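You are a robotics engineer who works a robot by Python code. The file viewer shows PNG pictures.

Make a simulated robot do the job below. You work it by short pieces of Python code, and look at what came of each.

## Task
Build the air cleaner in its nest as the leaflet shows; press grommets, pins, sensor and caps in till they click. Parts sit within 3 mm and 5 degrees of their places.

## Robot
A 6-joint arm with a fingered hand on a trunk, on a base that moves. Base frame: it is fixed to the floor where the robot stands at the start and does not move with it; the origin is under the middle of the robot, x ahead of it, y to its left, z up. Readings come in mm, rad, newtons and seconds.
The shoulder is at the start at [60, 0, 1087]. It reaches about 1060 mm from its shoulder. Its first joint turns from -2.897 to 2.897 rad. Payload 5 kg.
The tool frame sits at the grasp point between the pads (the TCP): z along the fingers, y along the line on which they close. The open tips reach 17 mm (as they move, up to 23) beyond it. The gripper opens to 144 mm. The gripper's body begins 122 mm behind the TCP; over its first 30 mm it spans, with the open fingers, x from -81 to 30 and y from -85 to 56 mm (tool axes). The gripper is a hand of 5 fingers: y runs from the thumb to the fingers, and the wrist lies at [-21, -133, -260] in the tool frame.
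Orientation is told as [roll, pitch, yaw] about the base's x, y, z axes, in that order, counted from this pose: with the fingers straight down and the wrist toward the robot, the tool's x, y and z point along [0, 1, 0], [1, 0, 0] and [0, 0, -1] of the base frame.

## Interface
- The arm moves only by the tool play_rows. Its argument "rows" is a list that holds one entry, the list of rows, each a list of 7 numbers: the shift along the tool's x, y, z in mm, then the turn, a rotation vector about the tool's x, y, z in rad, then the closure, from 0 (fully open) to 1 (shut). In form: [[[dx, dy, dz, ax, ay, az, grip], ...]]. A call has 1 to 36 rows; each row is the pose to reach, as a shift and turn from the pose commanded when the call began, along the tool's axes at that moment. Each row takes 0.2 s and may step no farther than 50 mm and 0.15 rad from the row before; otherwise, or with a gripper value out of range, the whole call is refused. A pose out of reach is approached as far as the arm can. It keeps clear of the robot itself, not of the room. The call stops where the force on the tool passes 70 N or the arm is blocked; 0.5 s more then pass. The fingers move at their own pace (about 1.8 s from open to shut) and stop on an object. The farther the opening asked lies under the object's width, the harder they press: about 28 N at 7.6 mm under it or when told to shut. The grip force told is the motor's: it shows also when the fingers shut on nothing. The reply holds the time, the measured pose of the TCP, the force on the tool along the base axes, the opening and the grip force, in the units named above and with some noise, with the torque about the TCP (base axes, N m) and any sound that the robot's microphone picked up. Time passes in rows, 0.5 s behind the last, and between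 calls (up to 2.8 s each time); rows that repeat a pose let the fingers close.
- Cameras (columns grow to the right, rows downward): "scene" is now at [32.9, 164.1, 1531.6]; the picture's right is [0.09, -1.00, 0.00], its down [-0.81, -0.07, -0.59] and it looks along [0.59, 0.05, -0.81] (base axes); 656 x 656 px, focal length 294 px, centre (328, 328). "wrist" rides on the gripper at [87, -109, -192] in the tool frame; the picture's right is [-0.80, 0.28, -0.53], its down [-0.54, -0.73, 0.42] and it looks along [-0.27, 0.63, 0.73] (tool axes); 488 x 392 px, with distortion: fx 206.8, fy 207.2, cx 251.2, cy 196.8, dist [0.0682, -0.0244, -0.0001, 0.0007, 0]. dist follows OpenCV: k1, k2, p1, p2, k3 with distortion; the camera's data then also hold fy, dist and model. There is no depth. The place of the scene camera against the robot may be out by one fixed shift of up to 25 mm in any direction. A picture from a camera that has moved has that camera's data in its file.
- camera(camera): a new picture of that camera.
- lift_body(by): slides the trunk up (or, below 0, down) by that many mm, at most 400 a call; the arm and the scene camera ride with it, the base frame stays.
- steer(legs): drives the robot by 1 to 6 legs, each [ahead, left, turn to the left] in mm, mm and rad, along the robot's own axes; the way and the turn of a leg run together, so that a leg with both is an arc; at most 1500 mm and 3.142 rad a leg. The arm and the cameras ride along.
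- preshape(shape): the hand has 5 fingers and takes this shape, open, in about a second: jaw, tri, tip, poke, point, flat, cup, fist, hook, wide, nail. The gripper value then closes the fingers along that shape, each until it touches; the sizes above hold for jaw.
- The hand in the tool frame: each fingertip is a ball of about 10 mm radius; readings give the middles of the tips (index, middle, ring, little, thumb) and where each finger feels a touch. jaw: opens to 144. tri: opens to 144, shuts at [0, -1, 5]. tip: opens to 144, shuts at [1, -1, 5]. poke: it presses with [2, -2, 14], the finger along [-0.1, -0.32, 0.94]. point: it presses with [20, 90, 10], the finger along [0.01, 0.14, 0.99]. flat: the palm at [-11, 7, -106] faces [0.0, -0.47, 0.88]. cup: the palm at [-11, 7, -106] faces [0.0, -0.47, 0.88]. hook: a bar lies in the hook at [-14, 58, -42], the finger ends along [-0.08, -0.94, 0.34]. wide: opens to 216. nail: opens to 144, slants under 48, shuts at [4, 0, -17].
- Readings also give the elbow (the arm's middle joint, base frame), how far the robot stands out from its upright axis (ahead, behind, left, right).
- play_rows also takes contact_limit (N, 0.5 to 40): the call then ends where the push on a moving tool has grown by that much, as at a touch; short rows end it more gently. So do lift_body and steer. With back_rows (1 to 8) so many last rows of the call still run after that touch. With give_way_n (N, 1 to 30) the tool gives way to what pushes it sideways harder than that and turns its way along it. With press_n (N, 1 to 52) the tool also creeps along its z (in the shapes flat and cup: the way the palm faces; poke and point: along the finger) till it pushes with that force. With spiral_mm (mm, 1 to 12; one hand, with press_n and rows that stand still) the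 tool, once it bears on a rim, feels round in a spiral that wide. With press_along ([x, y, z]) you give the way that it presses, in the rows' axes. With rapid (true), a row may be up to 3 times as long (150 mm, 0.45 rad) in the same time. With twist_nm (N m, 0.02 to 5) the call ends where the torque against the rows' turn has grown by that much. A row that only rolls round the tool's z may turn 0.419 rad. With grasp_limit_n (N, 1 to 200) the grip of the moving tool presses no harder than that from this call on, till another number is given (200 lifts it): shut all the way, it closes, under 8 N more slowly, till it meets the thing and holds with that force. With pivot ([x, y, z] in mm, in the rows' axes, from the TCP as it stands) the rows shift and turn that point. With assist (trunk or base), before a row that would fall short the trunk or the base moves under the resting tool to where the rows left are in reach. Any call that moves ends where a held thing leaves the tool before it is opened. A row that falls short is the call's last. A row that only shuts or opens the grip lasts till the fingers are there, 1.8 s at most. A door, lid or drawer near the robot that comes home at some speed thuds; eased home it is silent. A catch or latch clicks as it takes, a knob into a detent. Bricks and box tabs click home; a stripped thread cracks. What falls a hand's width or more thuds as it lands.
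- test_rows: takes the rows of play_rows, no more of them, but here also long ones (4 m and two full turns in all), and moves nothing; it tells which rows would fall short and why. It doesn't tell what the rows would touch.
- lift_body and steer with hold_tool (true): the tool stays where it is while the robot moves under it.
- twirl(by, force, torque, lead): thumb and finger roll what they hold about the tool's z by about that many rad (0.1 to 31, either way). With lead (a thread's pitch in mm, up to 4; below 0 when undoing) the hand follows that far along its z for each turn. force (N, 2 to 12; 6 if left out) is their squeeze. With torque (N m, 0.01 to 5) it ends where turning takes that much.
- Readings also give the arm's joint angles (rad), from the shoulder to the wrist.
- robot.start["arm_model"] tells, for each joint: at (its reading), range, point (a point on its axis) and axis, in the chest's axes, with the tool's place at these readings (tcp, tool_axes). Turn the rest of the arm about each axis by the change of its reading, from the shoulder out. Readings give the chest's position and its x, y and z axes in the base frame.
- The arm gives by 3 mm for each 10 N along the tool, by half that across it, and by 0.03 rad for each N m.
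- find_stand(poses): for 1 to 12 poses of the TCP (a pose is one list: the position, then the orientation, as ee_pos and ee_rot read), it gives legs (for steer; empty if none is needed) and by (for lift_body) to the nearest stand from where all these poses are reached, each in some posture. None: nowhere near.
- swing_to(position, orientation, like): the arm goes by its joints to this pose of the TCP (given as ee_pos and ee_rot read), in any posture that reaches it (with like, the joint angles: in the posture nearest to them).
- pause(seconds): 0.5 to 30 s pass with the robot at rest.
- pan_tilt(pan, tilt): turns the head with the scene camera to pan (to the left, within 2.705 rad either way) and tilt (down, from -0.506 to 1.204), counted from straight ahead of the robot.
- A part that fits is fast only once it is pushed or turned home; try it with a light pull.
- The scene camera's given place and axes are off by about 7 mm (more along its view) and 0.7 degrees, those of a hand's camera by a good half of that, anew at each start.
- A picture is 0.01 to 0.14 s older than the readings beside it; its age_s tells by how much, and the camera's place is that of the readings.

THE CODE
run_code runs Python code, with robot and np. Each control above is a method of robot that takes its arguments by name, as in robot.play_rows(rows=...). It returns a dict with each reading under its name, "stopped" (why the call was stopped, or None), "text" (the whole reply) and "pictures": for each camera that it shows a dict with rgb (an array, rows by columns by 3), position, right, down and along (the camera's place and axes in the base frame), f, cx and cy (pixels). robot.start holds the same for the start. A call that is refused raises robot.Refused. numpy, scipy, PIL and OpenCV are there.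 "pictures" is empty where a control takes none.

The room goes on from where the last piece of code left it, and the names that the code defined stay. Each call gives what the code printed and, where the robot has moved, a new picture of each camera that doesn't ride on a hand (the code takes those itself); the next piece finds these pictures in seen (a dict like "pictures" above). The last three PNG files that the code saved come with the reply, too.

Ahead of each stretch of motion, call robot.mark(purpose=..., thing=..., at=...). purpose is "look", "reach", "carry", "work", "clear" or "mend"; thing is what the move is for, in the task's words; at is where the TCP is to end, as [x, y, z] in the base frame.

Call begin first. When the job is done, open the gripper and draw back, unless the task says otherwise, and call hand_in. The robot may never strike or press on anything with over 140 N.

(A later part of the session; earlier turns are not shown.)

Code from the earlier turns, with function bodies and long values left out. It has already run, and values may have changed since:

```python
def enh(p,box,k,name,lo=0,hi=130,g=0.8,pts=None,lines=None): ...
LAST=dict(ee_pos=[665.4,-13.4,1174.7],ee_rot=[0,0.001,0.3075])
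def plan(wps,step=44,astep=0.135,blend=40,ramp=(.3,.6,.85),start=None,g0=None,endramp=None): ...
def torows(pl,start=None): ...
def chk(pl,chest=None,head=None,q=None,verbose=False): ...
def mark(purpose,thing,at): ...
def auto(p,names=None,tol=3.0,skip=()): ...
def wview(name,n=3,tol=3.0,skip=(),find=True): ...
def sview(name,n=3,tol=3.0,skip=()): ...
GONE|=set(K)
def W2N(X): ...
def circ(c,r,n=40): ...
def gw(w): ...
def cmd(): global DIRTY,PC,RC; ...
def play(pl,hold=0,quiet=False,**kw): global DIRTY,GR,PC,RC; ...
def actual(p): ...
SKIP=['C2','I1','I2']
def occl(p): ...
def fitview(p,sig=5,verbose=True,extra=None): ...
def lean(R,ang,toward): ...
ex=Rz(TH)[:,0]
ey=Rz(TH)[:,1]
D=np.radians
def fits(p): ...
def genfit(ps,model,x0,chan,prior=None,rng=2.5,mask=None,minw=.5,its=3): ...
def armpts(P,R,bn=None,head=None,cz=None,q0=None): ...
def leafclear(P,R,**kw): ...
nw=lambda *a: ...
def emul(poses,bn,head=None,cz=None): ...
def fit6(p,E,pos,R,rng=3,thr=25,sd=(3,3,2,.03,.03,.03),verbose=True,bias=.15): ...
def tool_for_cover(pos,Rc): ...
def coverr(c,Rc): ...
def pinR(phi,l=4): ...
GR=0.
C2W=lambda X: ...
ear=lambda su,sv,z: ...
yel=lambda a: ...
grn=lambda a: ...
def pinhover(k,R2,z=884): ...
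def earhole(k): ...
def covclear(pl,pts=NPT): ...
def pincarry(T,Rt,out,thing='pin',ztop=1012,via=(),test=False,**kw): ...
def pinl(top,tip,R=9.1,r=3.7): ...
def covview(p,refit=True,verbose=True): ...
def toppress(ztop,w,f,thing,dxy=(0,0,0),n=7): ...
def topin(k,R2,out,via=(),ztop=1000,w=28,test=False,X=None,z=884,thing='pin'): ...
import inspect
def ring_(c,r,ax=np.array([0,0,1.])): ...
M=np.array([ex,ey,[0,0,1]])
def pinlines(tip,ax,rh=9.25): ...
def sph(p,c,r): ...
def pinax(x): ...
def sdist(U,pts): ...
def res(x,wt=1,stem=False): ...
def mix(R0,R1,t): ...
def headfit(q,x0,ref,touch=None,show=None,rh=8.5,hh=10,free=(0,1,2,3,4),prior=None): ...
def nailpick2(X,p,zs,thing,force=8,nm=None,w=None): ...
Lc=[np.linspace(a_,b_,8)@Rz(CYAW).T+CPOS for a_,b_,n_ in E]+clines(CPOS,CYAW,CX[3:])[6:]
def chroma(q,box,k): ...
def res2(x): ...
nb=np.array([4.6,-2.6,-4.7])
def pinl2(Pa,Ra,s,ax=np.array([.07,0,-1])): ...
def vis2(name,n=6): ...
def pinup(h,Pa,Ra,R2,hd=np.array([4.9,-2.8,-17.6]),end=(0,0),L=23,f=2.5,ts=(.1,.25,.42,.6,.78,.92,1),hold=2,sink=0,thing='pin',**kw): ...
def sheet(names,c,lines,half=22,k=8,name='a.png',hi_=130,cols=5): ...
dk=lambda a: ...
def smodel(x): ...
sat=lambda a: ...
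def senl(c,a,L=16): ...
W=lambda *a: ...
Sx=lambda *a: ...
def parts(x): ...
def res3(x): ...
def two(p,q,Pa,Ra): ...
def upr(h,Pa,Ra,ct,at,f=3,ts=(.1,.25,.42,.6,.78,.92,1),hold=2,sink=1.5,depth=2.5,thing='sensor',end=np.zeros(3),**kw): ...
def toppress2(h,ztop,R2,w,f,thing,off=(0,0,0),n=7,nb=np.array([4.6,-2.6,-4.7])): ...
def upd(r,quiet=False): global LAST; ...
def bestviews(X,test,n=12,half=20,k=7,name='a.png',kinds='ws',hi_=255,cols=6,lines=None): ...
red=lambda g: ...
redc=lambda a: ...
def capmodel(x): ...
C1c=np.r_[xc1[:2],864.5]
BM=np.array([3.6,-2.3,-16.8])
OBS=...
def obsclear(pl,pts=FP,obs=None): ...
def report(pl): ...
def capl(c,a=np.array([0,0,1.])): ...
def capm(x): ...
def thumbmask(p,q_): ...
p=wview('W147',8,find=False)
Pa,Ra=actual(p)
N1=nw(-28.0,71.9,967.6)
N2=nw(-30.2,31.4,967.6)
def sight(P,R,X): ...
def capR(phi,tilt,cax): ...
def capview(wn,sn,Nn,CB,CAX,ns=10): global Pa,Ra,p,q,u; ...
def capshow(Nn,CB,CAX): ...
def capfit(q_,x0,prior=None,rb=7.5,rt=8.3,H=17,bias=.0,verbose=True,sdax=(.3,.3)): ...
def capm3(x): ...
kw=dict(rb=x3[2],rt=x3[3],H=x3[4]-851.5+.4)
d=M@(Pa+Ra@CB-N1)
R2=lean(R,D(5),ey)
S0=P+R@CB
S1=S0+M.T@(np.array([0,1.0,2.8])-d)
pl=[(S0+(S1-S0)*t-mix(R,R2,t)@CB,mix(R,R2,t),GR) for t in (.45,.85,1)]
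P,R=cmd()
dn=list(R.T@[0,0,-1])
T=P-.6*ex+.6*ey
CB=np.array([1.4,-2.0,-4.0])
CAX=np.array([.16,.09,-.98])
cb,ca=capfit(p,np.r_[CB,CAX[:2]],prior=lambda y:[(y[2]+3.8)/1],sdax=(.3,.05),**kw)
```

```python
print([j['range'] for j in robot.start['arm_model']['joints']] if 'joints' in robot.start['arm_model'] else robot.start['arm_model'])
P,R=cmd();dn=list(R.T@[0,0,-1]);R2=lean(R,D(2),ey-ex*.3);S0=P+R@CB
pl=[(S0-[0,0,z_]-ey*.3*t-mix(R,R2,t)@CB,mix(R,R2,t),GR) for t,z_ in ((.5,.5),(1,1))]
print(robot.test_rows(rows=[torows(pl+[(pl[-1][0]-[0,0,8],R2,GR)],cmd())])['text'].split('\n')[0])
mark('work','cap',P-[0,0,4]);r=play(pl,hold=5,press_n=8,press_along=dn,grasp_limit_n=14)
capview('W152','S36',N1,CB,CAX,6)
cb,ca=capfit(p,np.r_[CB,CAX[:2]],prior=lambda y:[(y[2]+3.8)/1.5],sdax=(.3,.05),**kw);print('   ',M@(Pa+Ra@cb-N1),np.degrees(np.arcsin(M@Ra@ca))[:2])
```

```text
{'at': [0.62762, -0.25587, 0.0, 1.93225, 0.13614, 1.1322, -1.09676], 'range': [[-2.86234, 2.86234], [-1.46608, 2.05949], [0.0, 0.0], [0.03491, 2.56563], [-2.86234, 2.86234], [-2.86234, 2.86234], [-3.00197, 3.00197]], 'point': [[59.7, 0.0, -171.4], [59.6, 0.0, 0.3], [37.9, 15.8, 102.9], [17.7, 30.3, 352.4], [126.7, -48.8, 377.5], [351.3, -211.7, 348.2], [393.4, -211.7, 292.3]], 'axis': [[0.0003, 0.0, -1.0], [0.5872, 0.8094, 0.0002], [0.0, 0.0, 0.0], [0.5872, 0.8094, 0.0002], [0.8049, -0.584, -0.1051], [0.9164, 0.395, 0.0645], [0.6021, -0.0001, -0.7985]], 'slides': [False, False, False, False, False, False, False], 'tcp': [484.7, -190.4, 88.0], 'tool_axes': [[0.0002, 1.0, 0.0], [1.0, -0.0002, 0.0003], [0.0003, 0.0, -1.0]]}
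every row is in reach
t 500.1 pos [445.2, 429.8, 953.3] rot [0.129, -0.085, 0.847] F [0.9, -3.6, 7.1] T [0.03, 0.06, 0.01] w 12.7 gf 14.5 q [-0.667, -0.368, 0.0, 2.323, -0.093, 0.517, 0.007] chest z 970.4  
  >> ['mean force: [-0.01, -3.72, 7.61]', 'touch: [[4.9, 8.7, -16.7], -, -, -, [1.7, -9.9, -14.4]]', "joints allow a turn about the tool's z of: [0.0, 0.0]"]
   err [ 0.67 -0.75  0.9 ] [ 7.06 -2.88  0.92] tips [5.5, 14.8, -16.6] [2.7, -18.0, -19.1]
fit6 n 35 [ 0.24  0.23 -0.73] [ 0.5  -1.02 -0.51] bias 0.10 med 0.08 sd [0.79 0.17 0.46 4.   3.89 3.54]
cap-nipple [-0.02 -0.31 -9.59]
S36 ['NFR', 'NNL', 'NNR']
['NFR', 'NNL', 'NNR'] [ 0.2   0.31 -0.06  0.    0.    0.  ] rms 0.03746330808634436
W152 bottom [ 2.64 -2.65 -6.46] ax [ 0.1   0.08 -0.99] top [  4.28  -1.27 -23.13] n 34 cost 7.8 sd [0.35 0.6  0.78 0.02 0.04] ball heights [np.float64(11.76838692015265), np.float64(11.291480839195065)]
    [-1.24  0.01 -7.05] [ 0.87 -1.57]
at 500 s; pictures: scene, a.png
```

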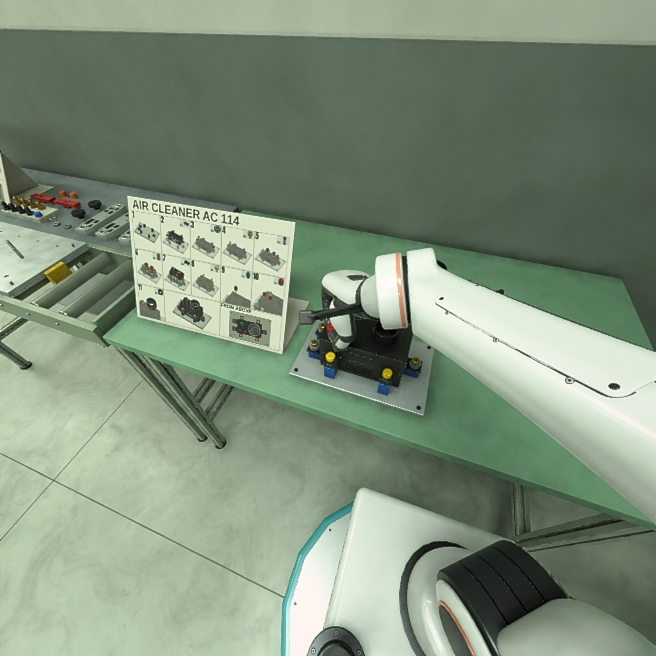

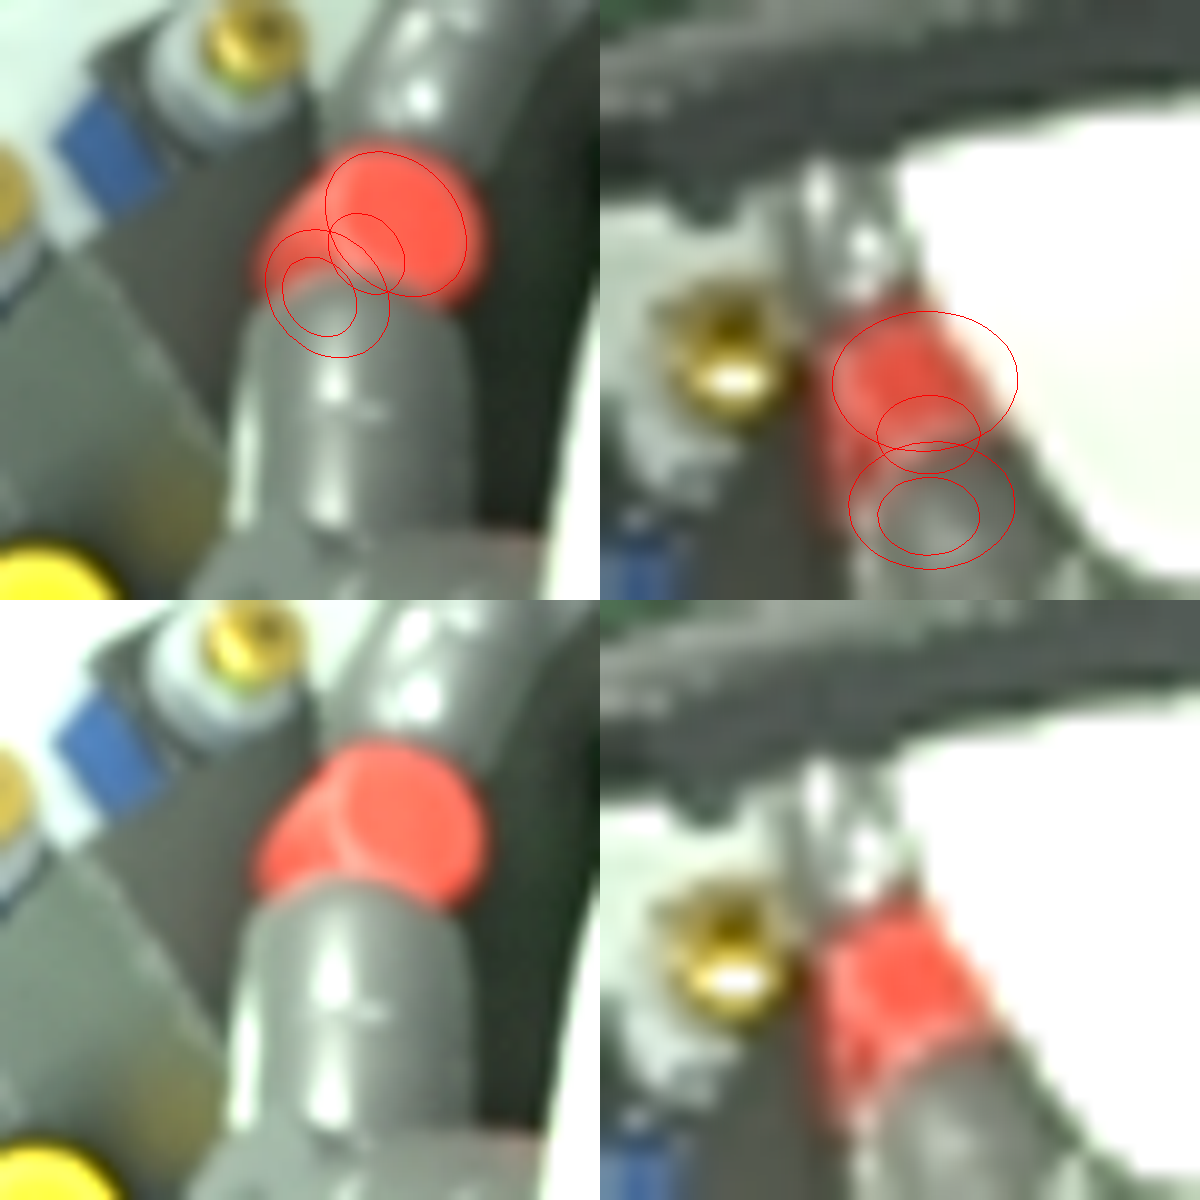

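```python
r=toppress2(N1,977.5,pinR(32,3),23,20,'cap',off=-0.2*ex-0.4*ey,n=7)
p=wview('W153',6,find=False);Pa,Ra=covview(p);print('nails',M@(Pa+Ra@nb-N1))
enh(p,(212,212,277,277),10,'a.png',0,180,lines=capl(np.r_[N1[:2],956.3]))
```

```text
t 505.1 pos [447.9, 428.5, 966.9] rot [0.057, -0.015, 0.853] F [0.0, -1.8, 20.1] T [0.04, 0.11, -0.01] w 0.0 gf 13.3 q [-0.707, -0.325, 0.0, 2.224, -0.278, 0.681, 0.077] chest z 970.7  
  >> ['mean force: [0.12, -1.24, 19.06]', 'touch: [[4.6, 0.3, -10.9], -, -, -, -]', "joints allow a turn about the tool's z of: [3.84, 0.0]", 'heard: snap']
   err [ 0.29  1.17 -4.67] [14.34 -6.39  3.23] tips [7.1, 5.4, -16.3] [2.6, -10.1, -19.8]
fit6 n 45 [ 1.46  0.31 -0.01] [ 1.45  1.11 -0.58] bias 0.06 med 0.10 sd [0.68 0.17 0.47 4.57 3.97 3.53]
nails [-1.22  0.77  4.09]
at 505 s; pictures: scene, a.png
```

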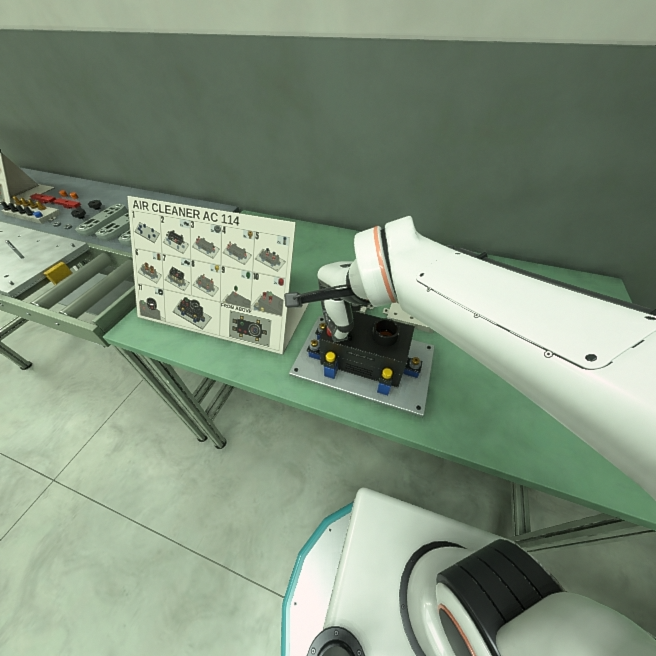

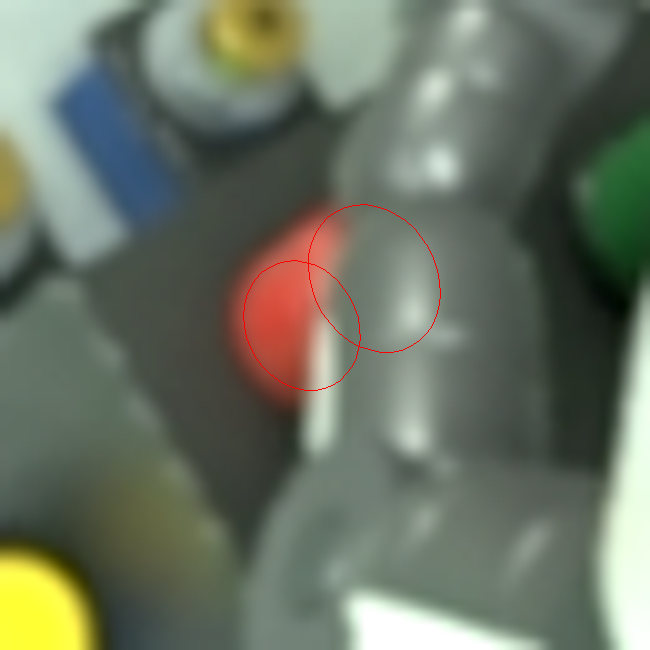

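```python
OBS[1]=(nw(-28,71.9,0),8.4,973.2);CB0=np.array([3.6,-1.5,-3.8])
for phi in (-30,-22,-15,-8,0):
    for l in (13,-13,0):
        R_=pinR(phi,l);P_=N2+[0,0,(-11.3 if l==0 else -2)]-R_@CB0;q_,e_,_=armpts(P_,R_)
        print(phi,l,[obsclear([(P_,R_,1)],obs=[OBS[k]])[0] for k in (0,1,3)],sight(P_,R_,N2),np.round(leafclear(P_,R_)[2:])[2],q_[4:])
for phi in (-20,0,20):
    R_=pinR(phi,0);print(phi,armpts(C1c-R_@BM,R_)[:2])
```

```text
-30 13 [30, 22, 6] (-38, array([106,   0,  -9,   6,  22,  22,  67,  32])) 148.0 [-1.09  1.27  1.56]
-30 -13 [23, 16, 15] (-19, array([167, 107,  53,  27,  36,  25,  67,  32])) 111.0 [-1.2   1.75  1.08]
-30 0 [27, 18, 9] (-29, array([137,  52,  17,   8,  29,  26,  62,  28])) 139.0 [-1.12  1.48  1.34]
-22 13 [25, 25, 12] (-31, array([ 93, -13,  -9,  12,  16,  19,  67,  32])) 152.0 [-1.03  1.13  1.45]
-22 -13 [16, 18, 20] (-23, array([158,  91,  45,  27,  30,  22,  67,  31])) 130.0 [-1.18  1.64  1.03]
-22 0 [21, 21, 10] (-29, array([125,  35,  11,  11,  24,  24,  62,  27])) 152.0 [-1.09  1.37  1.26]
-15 13 [20, 26, 14] (-22, array([ 81, -14,  -5,  17,  11,  17,  67,  32])) 150.0 [-0.95  1.02  1.32]
-15 -13 [10, 20, 25] (-25, array([148,  77,  39,  27,  25,  20,  67,  31])) 129.0 [-1.16  1.54  0.98]
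-15 0 [15, 23, 13] (-27, array([114,  22,   7,  13,  19,  22,  62,  26])) 151.0 [-1.05  1.26  1.18]
-8 13 [15, 27, 14] (-10, array([69, -5,  0, 21,  7, 15, 67, 31])) 145.0 [-0.85  0.91  1.17]
-8 -13 [4, 23, 30] (-26, array([137,  62,  32,  26,  20,  18,  67,  30])) 122.0 [-1.14  1.44  0.92]
-8 0 [8, 25, 15] (-23, array([102,  11,   4,  15,  15,  21,  61,  25])) 146.0 [-1.    1.16  1.09]
0 13 [9, 26, 14] (8, array([54, 13,  9, 26,  5, 14, 67, 31])) 141.0 [-0.69  0.79  0.94]
0 -13 [-1, 21, 34] (-26, array([123,  45,  25,  26,  14,  15,  67,  30])) 116.0 [-1.1   1.32  0.85]
0 0 [1, 23, 15] (-16, array([87,  4,  3, 18, 11, 19, 61, 25])) 140.0 [-0.93  1.04  0.96]
-20 (array([ 0.21, -0.14,  0.  ,  2.37, -0.41,  0.34,  0.35]), np.float64(3.027330863979384e-13))
0 (array([ 0.34, -0.11,  0.  ,  2.33,  0.49,  0.41, -0.93]), np.float64(2.2411174069094576e-12))
20 (array([ 0.44, -0.02,  0.  ,  2.25,  0.66,  0.69, -1.58]), np.float64(2.432214061012646e-13))
at 505 s; pictures: none, as the robot has not moved
```

```python
P,R=cmd();P=np.r_[P[:2],LAST['ee_pos'][2]-1];R2=pinR(20,0);BMc=np.array([3.4,-1.3,-16.8]);T=C1c-R2@BMc+[0,0,20]
pl=[(P+[0,0,3],R,GR)]+plan([(P+[0,0,42],R,gw(6)),(nw(40,-140,1008),pinR(28,-3),gw(23)),(np.r_[T[:2],915],R2,None),(T,None,None)],start=(P+[0,0,3],R),blend=[22,60,25],step=46,ramp=(.35,.7),endramp=(.15,.4,.7))
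ok=report(pl)
Rt=pinR(-17,13);T2=N2+[0,0,7]-Rt@CB0;Tg=T-[0,0,20]
pl2=plan([(Tg+[0,0,60],R2),(nw(30,-140,1012),pinR(12,-8)),(np.r_[T2[:2],1008]-ey*15,Rt),(T2,None)],start=(Tg,R2),blend=[30,60,22],step=46);chk(pl2,q=[0.44,-0.02,0,2.25,.66,.69,-1.58]);print(obsclear(pl2))
```

```text
n 15 maxerr 0.0 q end [ 0.44 -0.06  0.    2.23  0.6   0.74 -1.53] min|q5| 0.71 max q3 2.23 min q3 2.15 maxstep 0.17
every row is in reach leaf [554. 330.  69.] wall (np.float64(183.39899586690547), np.int64(13), np.int64(10)) obs [0, 16, 32, 32, 26, 31, 61, 99, 139, 179, 214, 239, 238, 235, 235] cover [175.8, 212.1, 206.7, 197.5, 194.3]
[[-25, 70, 969], [-25, 70, 985], [-20, 53, 1008], [-6, 10, 1008], [7, -34, 1008], [21, -78, 1008], [34, -122, 1005], [47, -164, 995], [60, -205, 978], [72, -245, 959], [85, -285, 940], [97, -325, 920], [101, -338, 893], [101, -338, 875], [101, -338, 868]]
n 14 maxerr 0.0 q end [-0.9  -0.39  0.    2.29 -0.97  1.07  1.34] min|q5| 0.72 max q3 2.29 min q3 2.20 maxstep 0.31
[234, 237, 236, 205, 171, 136, 99, 62, 34, 28, 27, 28, 18, 7]
at 505 s; pictures: scene
```

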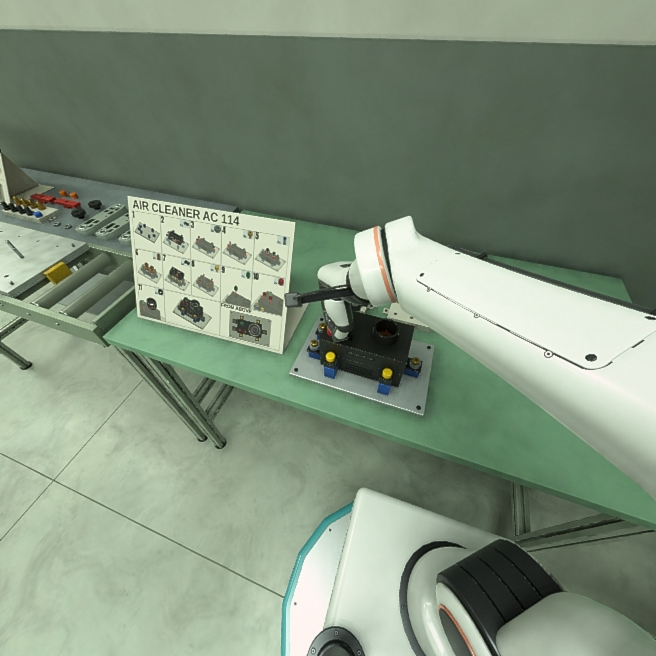

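```python
assert ok
mark('reach','cap',T-[0,0,20]);r=play(pl,hold=2)
p=wview('W154',8,find=False);auto(p,skip=list(SKIP)+['H1L','H2L','C1'],tol=3.5);occl(p);print(list(p['obs']))
if len(p['obs'])>=2: fitview(p,5)
else: p['d']=np.zeros(6)
Pa,Ra=actual(p)
def capm(x): return np.r_[circ([x[0],x[1],851.5],8.3,40)[:-1],circ([x[0],x[1],864.9],8.7,40)[:-1],circ([x[0],x[1],867.9],8.7,40)[:-1]]
xx=genfit([p],capm,C1c[:2],redc,mask=thumbmask);print(W2N([*xx,0]),Ra.T@(np.r_[xx,864.5]-Pa))
enh(p,(200,190,290,280),8,'a.png',0,240,lines=capl(np.r_[xx,851.5]))
```

```text
t 509.6 pos [684.0, 73.1, 868.2] rot [-0.001, 0.003, 0.643] F [0.3, 0.6, -0.3] T [0.02, 0.01, 0.01] w 21.5 gf 0.1 q [0.44, -0.063, 0.0, 2.227, 0.586, 0.74, -1.522] chest z 969.6  
  >> ['mean force: [0.26, -0.11, -0.13]', "joints allow a turn about the tool's z of: [0.349, -1.571]"]
   err [0.1  0.21 0.5 ] [-2.6   1.8   2.63] tips [4.1, 21.1, -15.8] [3.1, -23.1, -17.1]
['NFR', 'H2R']
W154 ['NFR', 'H2R'] d [ 0.27  0.85 -0.18] [-0.02 -0.    0.21] rms 0.04 bad [] actual-cmd [0.37 1.06 0.32]
fit [680.3   75.27] n 32 med 0.16
[  98.08 -334.87    0.  ] [ 3.44 -2.38  3.53]
at 510 s; pictures: scene, a.png
```

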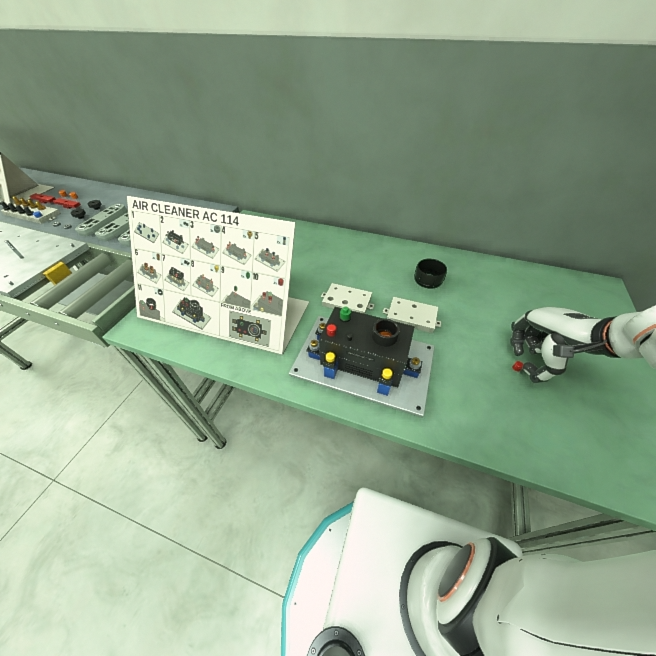

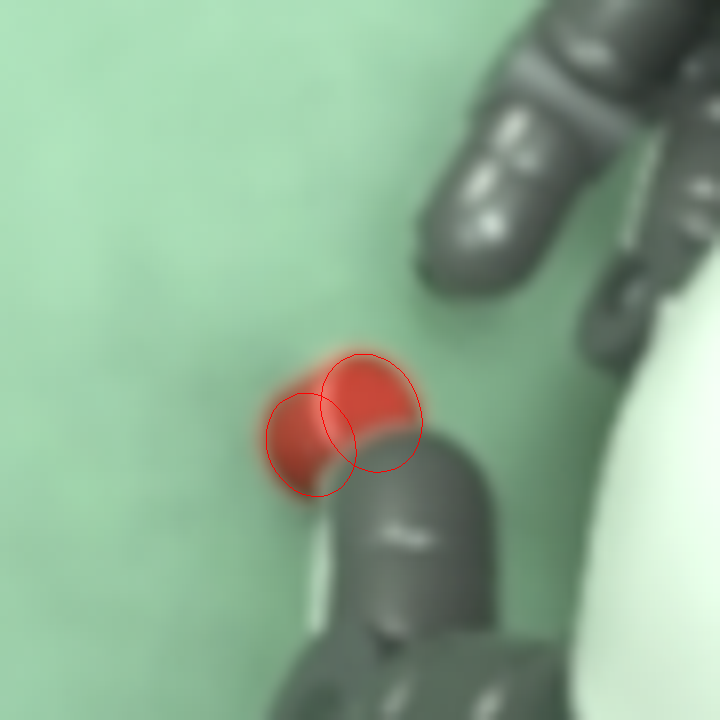

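```python
q37=sview('S37',16);fits(q37)
C1c=np.r_[xx,864.2];P,R=cmd();off=C1c-(Pa+Ra@np.array([3.6,-1.5,-16.8]));print(off);T=P+off+[0,0,.3]
mark('reach','cap',T)
pl=plan([(T+[0,0,8],R,gw(19.5)),(T,None)],start=cmd(),step=7,blend=4,ramp=(1,),endramp=(.4,))
r=play(pl+[(T,R,gw(19.5))]+[(T,R,1.0)]*3,grasp_limit_n=8)
p=wview('W155',8,find=False);auto(p,skip=list(SKIP)+['H1L','H2L','C1'],tol=3.5);occl(p);fitview(p,5);Pa,Ra=actual(p)
CB,CAX=capfit(p,np.r_[3.5,-1.5,-4,0,0],prior=lambda y:[((Pa+Ra@y[:3])[2]-851.5)/.3],sdax=(.3,.04),**kw)
enh(p,(215,205,275,265),12,'a.png',0,240,lines=capl(Pa+Ra@CB,Ra@CAX))
```

```text
S37 ['NFL', 'NFR', 'NNL', 'NNR', 'H1L', 'H1R', 'H2L', 'H2R', 'C1']
['NFL', 'NFR', 'NNL', 'NNR', 'H1L', 'H1R', 'H2L', 'H2R', 'C1'] [-0.22  0.44  0.29 -0.   -0.    0.  ] rms 0.11083884664998386
[ -0.65  -0.71 -20.62]
t 512.1 pos [683.5, 71.2, 847.0] rot [-0.001, 0.003, 0.643] F [-0.2, -0.4, 0.4] T [0.0, 0.0, 0.03] w 13.6 gf 7.9 q [0.443, -0.031, 0.0, 2.251, 0.654, 0.698, -1.583] chest z 969.6  
  >> ['mean force: [0.03, -0.08, 0.02]', 'touch: [[4.9, 7.8, -15.4], -, -, -, [4.8, -10.2, -18.2]]', "joints allow a turn about the tool's z of: [0.349, -1.571]"]
   err [ 0.24 -0.98 -0.38] [-2.6   1.8   2.63] tips [5.4, 15.6, -16.0] [4.1, -18.1, -18.9]
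W155 ['NFR', 'H2R'] d [0.35 1.29 0.21] [ 0.02  0.25 -0.05] rms 0.04 bad [] actual-cmd [ 0.59  0.31 -0.17]
code264:4: RuntimeWarning: invalid value encountered in sqrt
  axf=lambda x:np.array([x[3],x[4],-np.sqrt(1-x[3]**2-x[4]**2)])
Traceback (most recent call last):
  File "code274", line 7, in <module>
    CB,CAX=capfit(p,np.r_[3.5,-1.5,-4,0,0],prior=lambda y:[((Pa+Ra@y[:3])[2]-851.5)/.3],sdax=(.3,.04),**kw)
           ~~~~~~^^^^^^^^^^^^^^^^^^^^^^^^^^^^^^^^^^^^^^^^^^^^^^^^^^^^^^^^^^^^^^^^^^^^^^^^^^^^^^^^^^^^^^^^^^
  File "code264", line 23, in capfit
    o=least_squares(f,x,loss='soft_l1');x=o.x
  File "code264", line 19, in f
    r_=list((sdist(proj(q_,model(y)),O)-bias)/.3);a=axf(y)
             ~~~~~^^^^^^^^^^^^^^^^^^^^^
  File "code199", line 6, in sdist
    h=ConvexHull(U);return (pts@h.equations[:,:2].T+h.equations[:,2]).max(1)
ValueError: Points cannot contain NaN
at 512 s; pictures: scene
```

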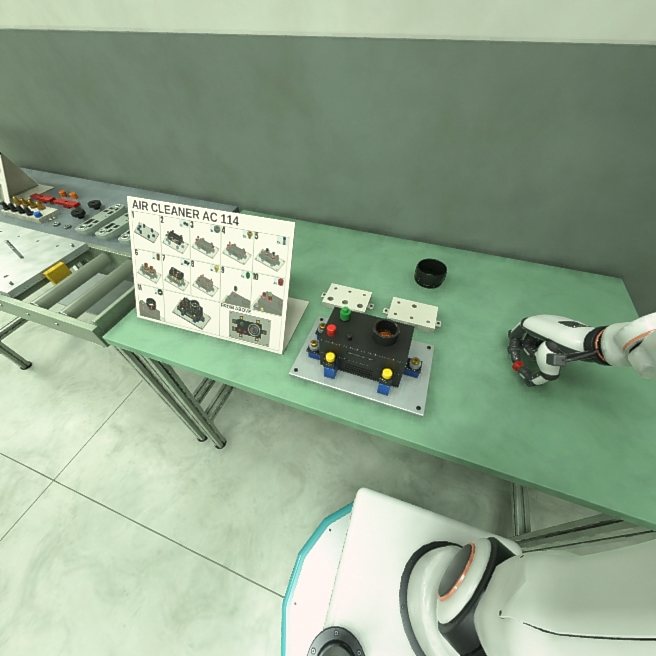

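```python
src=inspect.getsource(capfit).replace("o=least_squares(f,x,loss='soft_l1')","o=least_squares(f,x,loss='soft_l1',x_scale=[1,1,1,.03,.03],bounds=([-30,-30,-30,-.65,-.65],[30,30,30,.65,.65]))");exec(src)
CB,CAX=capfit(p,np.r_[3.5,-1.5,-4,0.01,0.01],prior=lambda y:[((Pa+Ra@y[:3])[2]-851.5)/.3],sdax=(.3,.04),**kw)
enh(p,(215,205,275,265),12,'a.png',0,240,lines=capl(Pa+Ra@CB,Ra@CAX))
L=[ring_(c_+[0,0,z],4.6) for c_ in (N1,N2) for z in (0,-11.3)]
sheet(['W110','W114','W116','W121','W125','W129','W138','W139','W141','W142'],N2-[0,0,5],L,half=14,k=12,name='b.png',hi_=110)
sheet(['W110','W114','W116','W121','W125','W129','W138','W139','W141','W142'],N1-[0,0,5],L,half=14,k=12,name='c.png',hi_=110)
```

```text
W155 bottom [ 4.84 -0.32 -4.41] ax [ 0.02  0.01 -1.  ] top [  5.22  -0.24 -21.22] n 35 cost 2.2 sd [0.2  0.34 0.32 0.02 0.03] ball heights [np.float64(11.686264654050841), np.float64(14.377500442876983)]
at 512 s; pictures: a.png, b.png, c.png
```

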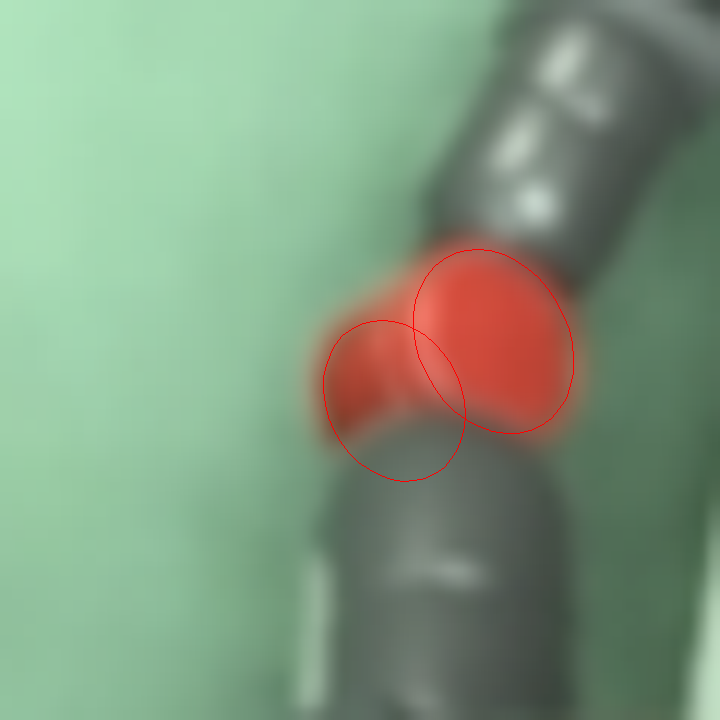

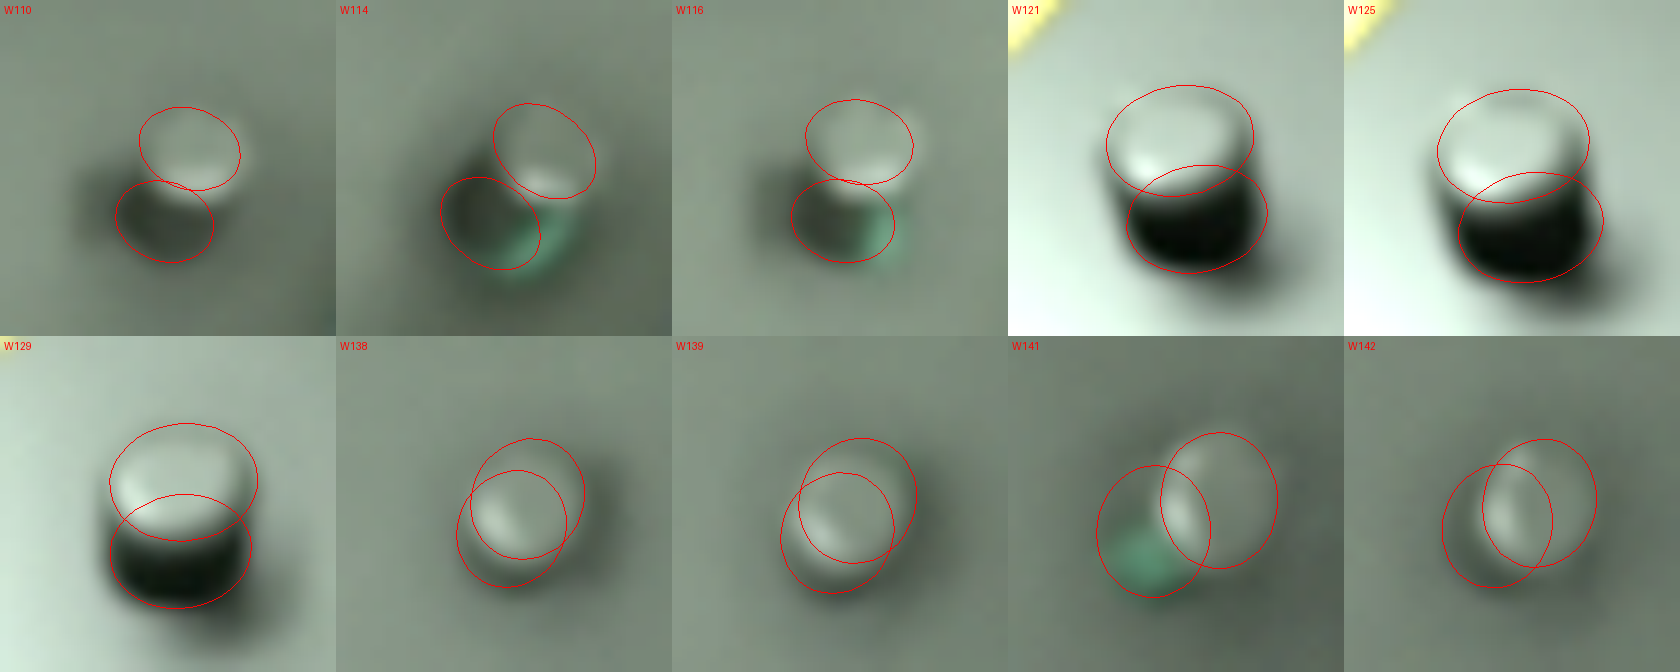

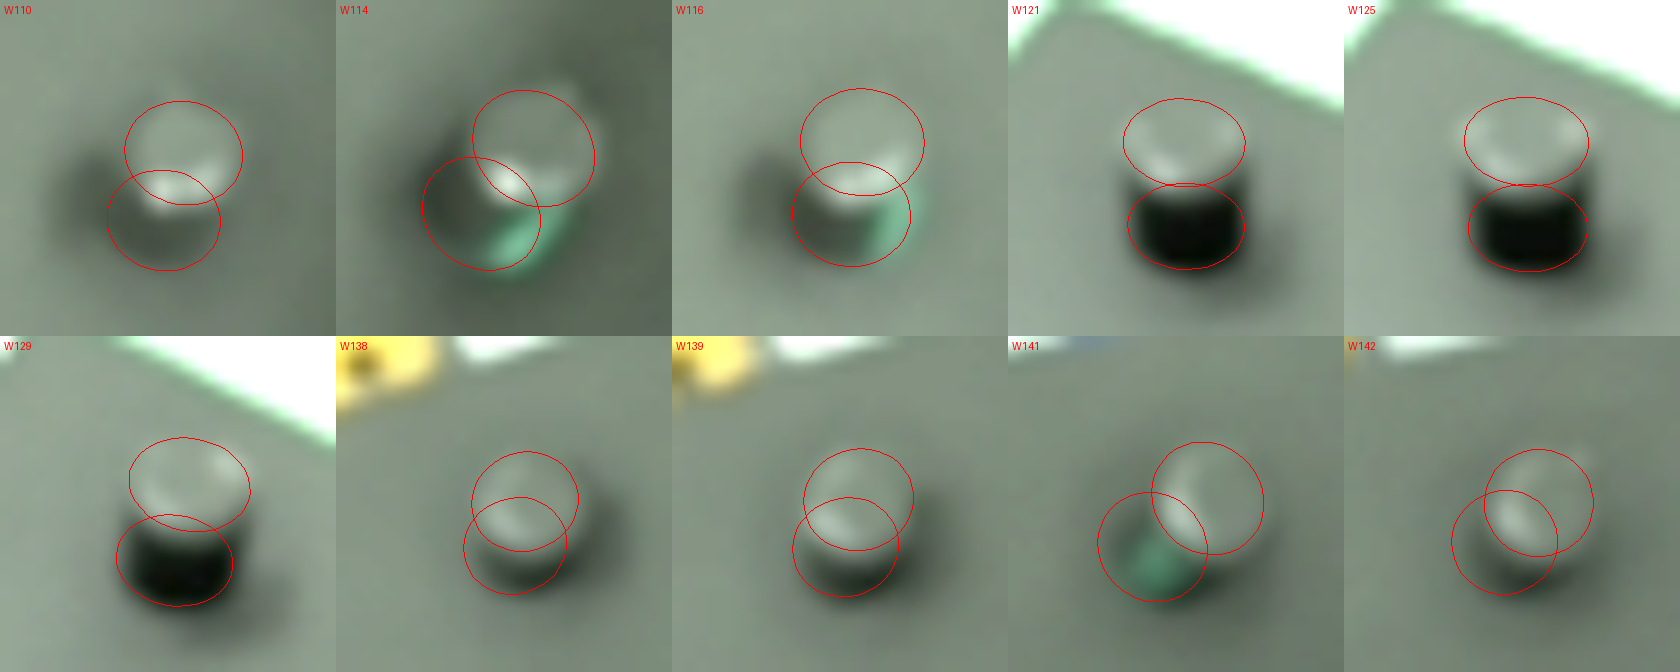

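```python
GONE.add('C1');N2=nw(-30.6,31.4,967.6);CB=np.array([4.8,-.7,-4.0]);CAX=np.array([0.01,0.01,-1.]);Rt=pinR(-17,14);T=N2+[0,0,6.5]-Rt@CB;P,R=cmd()
pre=[(P+[0,0,z],R,GR) for z in (2,7,16)]
pl=pre+plan([(P+[0,0,62]+ey*8,R),(nw(30,-140,1012),pinR(12,-8)),(np.r_[T[:2],1008]-ey*12,Rt),(T,None)],start=pre[-1][:2],blend=[25,60,20],step=46,ramp=(.45,.7),endramp=(.1,.25,.45,.7))
assert report(pl)
mark('carry','cap',T);r=play(pl,hold=1)
capview('W156','S38',N2,CB,CAX)
for z0 in (-4.4,-3):
    cb,ca=capfit(p,np.r_[CB,CAX[:2]],prior=lambda y:[(y[2]-z0)/.3],sdax=(.3,.05),**kw);print('   ',M@(Pa+Ra@cb-N2),np.degrees(np.arcsin(M@Ra@ca))[:2])
enh(p,(60,60,400,392),2.8,'c.png',0,200,lines=Lc[:20])
```

```text
n 18 maxerr 0.0 q end [-0.9  -0.41  0.    2.3  -0.97  1.06  1.35] min|q5| 0.70 max q3 2.30 min q3 2.20 maxstep 0.30
every row is in reach leaf [555. 359. 152.] wall (np.float64(182.57438388542874), np.int64(0), np.int64(10)) obs [234, 235, 235, 235, 235, 215, 181, 151, 114, 78, 46, 29, 28, 29, 27, 18, 10, 6] cover [22.9, 29.7, 19.5, 14.6, 10.5]
[[100, -339, 849], [100, -339, 854], [100, -339, 863], [100, -335, 883], [97, -324, 910], [85, -289, 932], [71, -253, 951], [58, -217, 971], [45, -180, 990], [30, -142, 1004], [15, -103, 1010], [3, -70, 1010], [-10, -39, 1009], [-22, -8, 1009], [-30, 15, 1001], [-31, 23, 984], [-31, 26, 973], [-31, 28, 969]]
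t 517.0 pos [451.5, 386.6, 968.9] rot [0.246, 0.001, -0.005] F [-0.1, 0.1, 0.2] T [0.0, 0.0, 0.01] w 11.8 gf 4.0 q [-0.901, -0.412, 0.0, 2.307, -0.969, 1.061, 1.354] chest z 969.2  
  >> ['touch: [[4.5, 7.8, -16.0], -, -, -, [4.1, -9.5, -18.1]]', "joints allow a turn about the tool's z of: [2.967, -0.524]"]
   err [-1.03  1.15 -0.16] [1.66 0.99 0.4 ] tips [3.7, 16.8, -14.6] [3.9, -18.2, -18.1]
fit6 n 28 [-0.05  0.62  0.03] [ 1.03 -0.01 -3.66] bias 0.08 med 0.07 sd [0.98 0.51 1.14 4.22 3.99 5.21]
cap-nipple [-0.88  0.73  6.3 ]
S38 ['NNL', 'NNR']
['NNL', 'NNR'] [ 0.14  0.24  0.    0.   -0.    0.  ] rms 0.012458271299874023
W156 bottom [ 6.3  -1.94 -4.5 ] ax [-0.03  0.07 -1.  ] top [  5.71  -0.76 -21.26] n 37 cost 10.6 sd [0.25 0.46 0.31 0.03 0.05] ball heights [np.float64(11.487372592465176), np.float64(12.496556494440627)]
    [-1.69  2.37  7.14] [ -0.62 -16.48]
W156 bottom [ 5.85 -1.23 -3.4 ] ax [-0.04  0.07 -1.  ] top [  5.2   -0.05 -20.16] n 36 cost 12.9 sd [0.31 0.55 0.52 0.03 0.05] ball heights [np.float64(12.510316927300387), np.float64(13.543970956358066)]
    [-1.05  1.99  5.96] [ -0.72 -16.67]
at 517 s; pictures: scene, a.png, c.png
```

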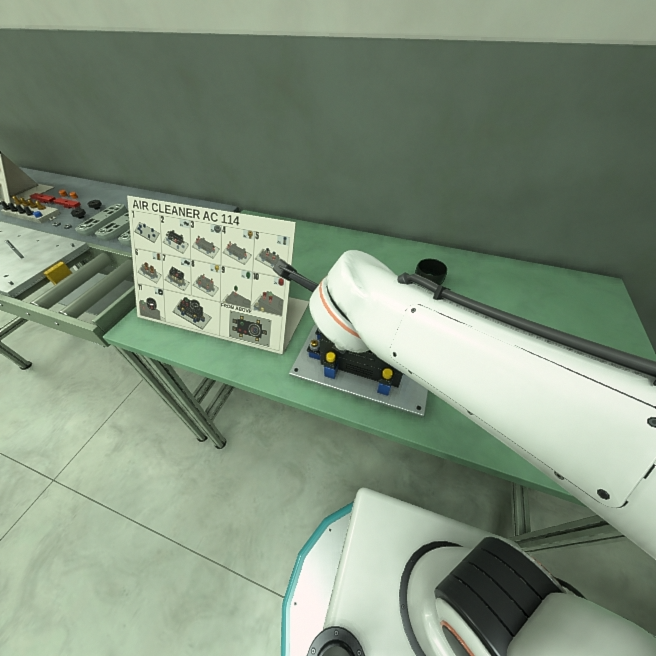

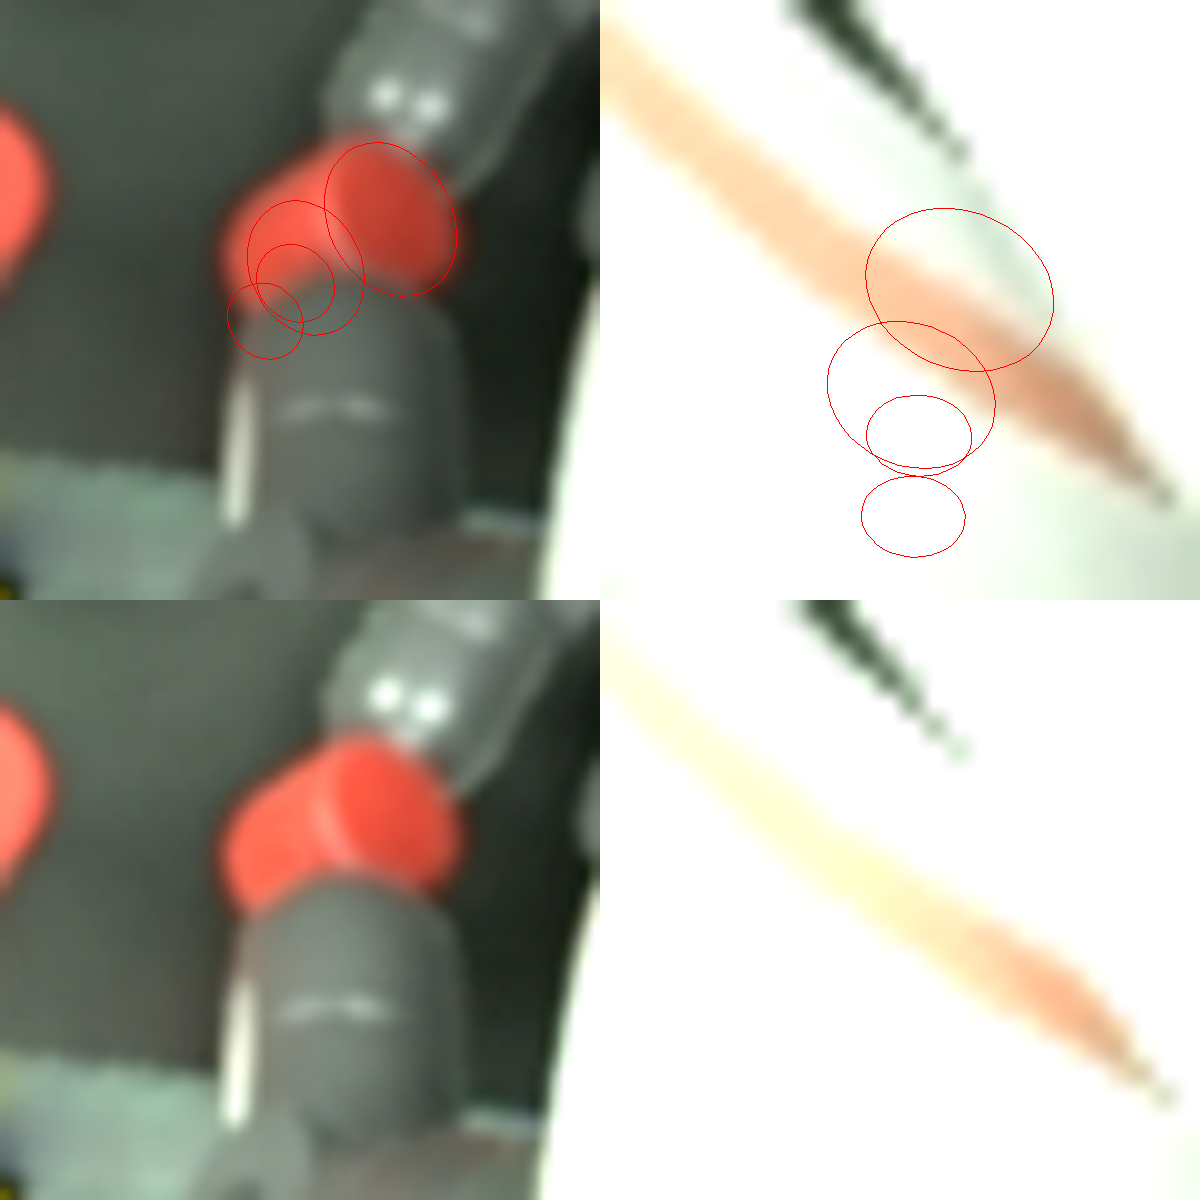

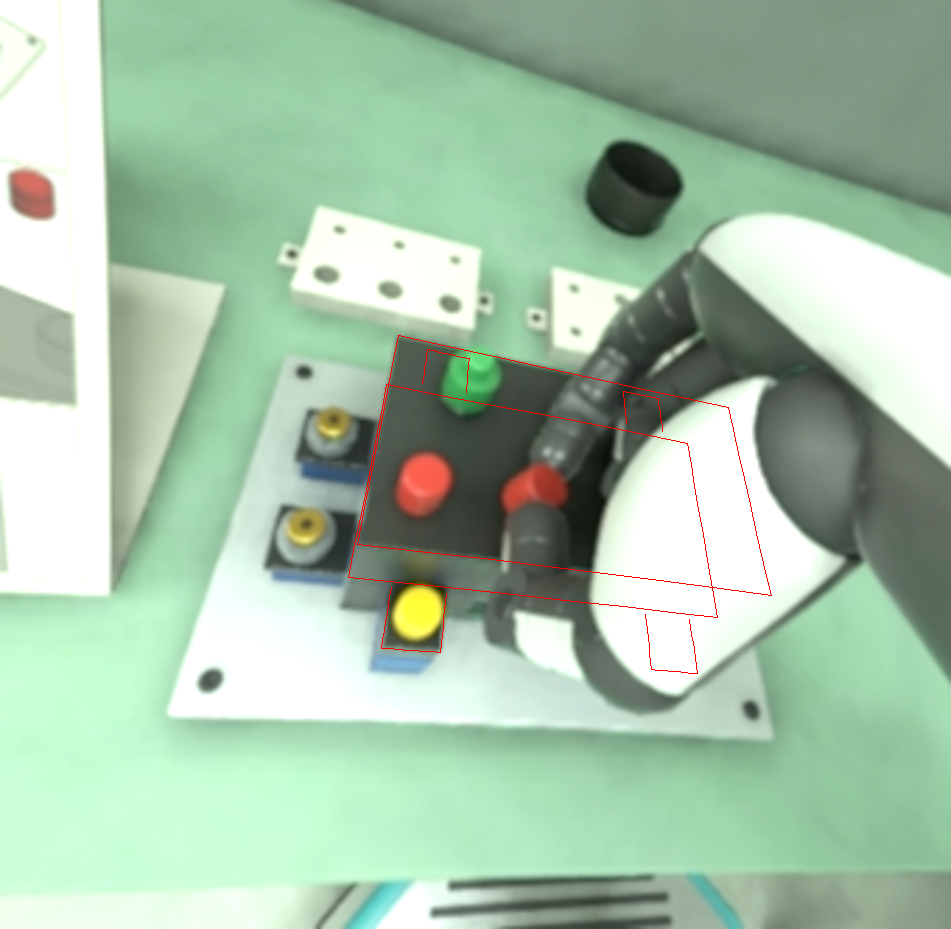

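```python
def capm1(x): return np.r_[circ([x[0],x[1],956.3],8.3,40)[:-1],circ([x[0],x[1],969.7],8.7,40)[:-1],circ([x[0],x[1],972.7],8.7,40)[:-1]]
print('cap1 seen at',M@(np.r_[genfit([p],capm1,N1[:2],redc),N1[2]]-N1))
CB=np.array([6.0,-1.4,-3.9]);CAX=np.array([-.035,.05,-1.]);P,R=cmd();d=M@(Pa+Ra@CB-N2);print(d)
T=P+M.T@(np.array([-0.2,-.6,2.8])-d);mark('carry','cap',T)
r=play([(P+(T-P)*t,R,GR) for t in (.5,.85,1)],hold=1)
p=wview('W157',10,find=False);Pa,Ra=covview(p);print('cap-nipple',M@(Pa+Ra@CB-N2))
print('cap1 seen at',M@(np.r_[genfit([p],capm1,N1[:2],redc),N1[2]]-N1))
cb,ca=capfit(p,np.r_[CB,CAX[:2]],prior=lambda y:[(y[2]+3.9)/.3],sdax=(.3,.05),**kw);print('   ',M@(Pa+Ra@cb-N2),np.degrees(np.arcsin(M@Ra@ca))[:2])
```

```text
fit [443.51 428.37] n 46 med 0.33
cap1 seen at [ 0.67 -0.54  0.  ]
[-1.21  2.07  6.49]
t 517.9 pos [454.6, 381.5, 966.1] rot [0.246, 0.001, -0.005] F [1.1, 0.4, -0.3] T [0.03, -0.04, -0.03] w 11.8 gf 3.6 q [-0.888, -0.415, 0.0, 2.318, -0.963, 1.045, 1.351] chest z 969.2  
  >> ['touch: [[5.0, 7.1, -15.2], -, -, -, [4.3, -10.1, -17.5]]', "joints allow a turn about the tool's z of: [3.142, -0.524]"]
   err [ 0.34 -1.69  0.73] [1.66 0.99 0.4 ] tips [3.7, 16.8, -14.6] [3.9, -18.2, -18.1]
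fit6 n 27 [ 0.26 -1.31  0.02] [ 1.15  0.22 -1.75] bias 0.08 med 0.10 sd [0.97 0.29 1.14 4.01 3.92 2.97]
cap-nipple [ 0.63 -1.7   3.7 ]
fit [443.41 427.98] n 46 med 0.37
cap1 seen at [ 0.47 -0.88  0.  ]
W157 bottom [ 6.17 -1.65 -4.07] ax [-0.05  0.07 -1.  ] top [  5.4   -0.4  -20.82] n 37 cost 9.6 sd [0.24 0.41 0.33 0.03 0.04] ball heights [np.float64(11.978424317709287), np.float64(12.84607443540232)]
    [ 0.42 -1.51  3.9 ] [ -0.55 -17.13]
at 518 s; pictures: scene
```

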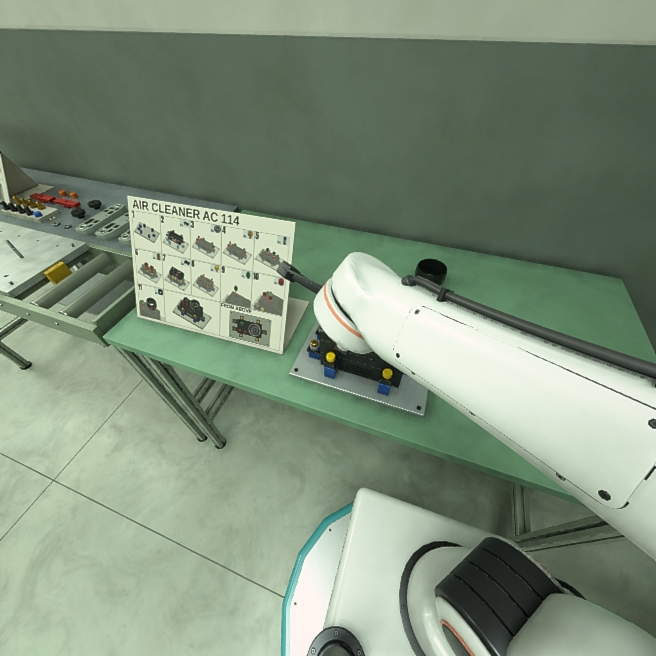

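```python
P,R=cmd();dn=list(R.T@[0,0,-1]);T=P-.2*ex;mark('work','cap',T-[0,0,14])
r=play([(T+ey*s_-[0,0,z_],R,GR) for s_,z_ in ((0,1.5),(0,2.8),(0,3.5),(.3,3.9),(.7,4.2),(1.0,4.4))],hold=2,press_n=2,press_along=dn)
p=wview('W158',10,find=False);Pa,Ra=covview(p);print('cap-nipple',M@(Pa+Ra@CB-N2))
print('cap1 seen at',M@(np.r_[genfit([p],capm1,N1[:2],redc),N1[2]]-N1))
cb,ca=capfit(p,np.r_[CB,CAX[:2]],prior=lambda y:[(y[2]+3.9)/.3],sdax=(.3,.05),**kw);print('   ',M@(Pa+Ra@cb-N2),np.degrees(np.arcsin(M@Ra@ca))[:2])
enh(p,(215,205,275,265),12,'a.png',0,200,lines=capl(Pa+Ra@cb,Ra@ca)+[ring_(N2,4.6),ring_(N2-[0,0,11.3],4.6)])
```

```text
t 520.0 pos [453.3, 383.2, 958.7] rot [0.246, 0.0, -0.005] F [-0.8, -0.5, 1.4] T [0.02, -0.01, 0.01] w 11.9 gf 3.6 q [-0.89, -0.408, 0.0, 2.328, -0.969, 1.03, 1.375] chest z 969.2  
  >> ['mean force: [-0.98, -0.15, 1.68]', 'touch: [[6.3, 7.5, -17.2], -, -, -, [4.7, -10.1, -16.8]]', "joints allow a turn about the tool's z of: [3.142, -0.524]"]
   err [-0.48 -0.89 -2.27] [ 1.65 -0.01  0.4 ] tips [4.3, 15.6, -16.4] [3.3, -18.1, -17.4]
fit6 n 29 [-0.75 -0.57 -0.05] [ 1.63  0.66 -5.29] bias 0.08 med 0.14 sd [1.02 0.29 1.15 4.52 4.08 3.28]
cap-nipple [ 0.48 -0.78 -3.66]
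fit [443.39 428.19] n 46 med 0.20
cap1 seen at [ 0.51 -0.67  0.  ]
W158 bottom [ 7.56 -1.77 -5.09] ax [-0.13  0.06 -0.99] top [  5.45  -0.8  -21.75] n 38 cost 18.1 sd [0.41 0.64 0.81 0.03 0.04] ball heights [np.float64(12.602825026669379), np.float64(11.789384586477311)]
    [ 0.48  0.5  -2.13] [ -2.83 -21.21]
at 520 s; pictures: scene, a.png
```

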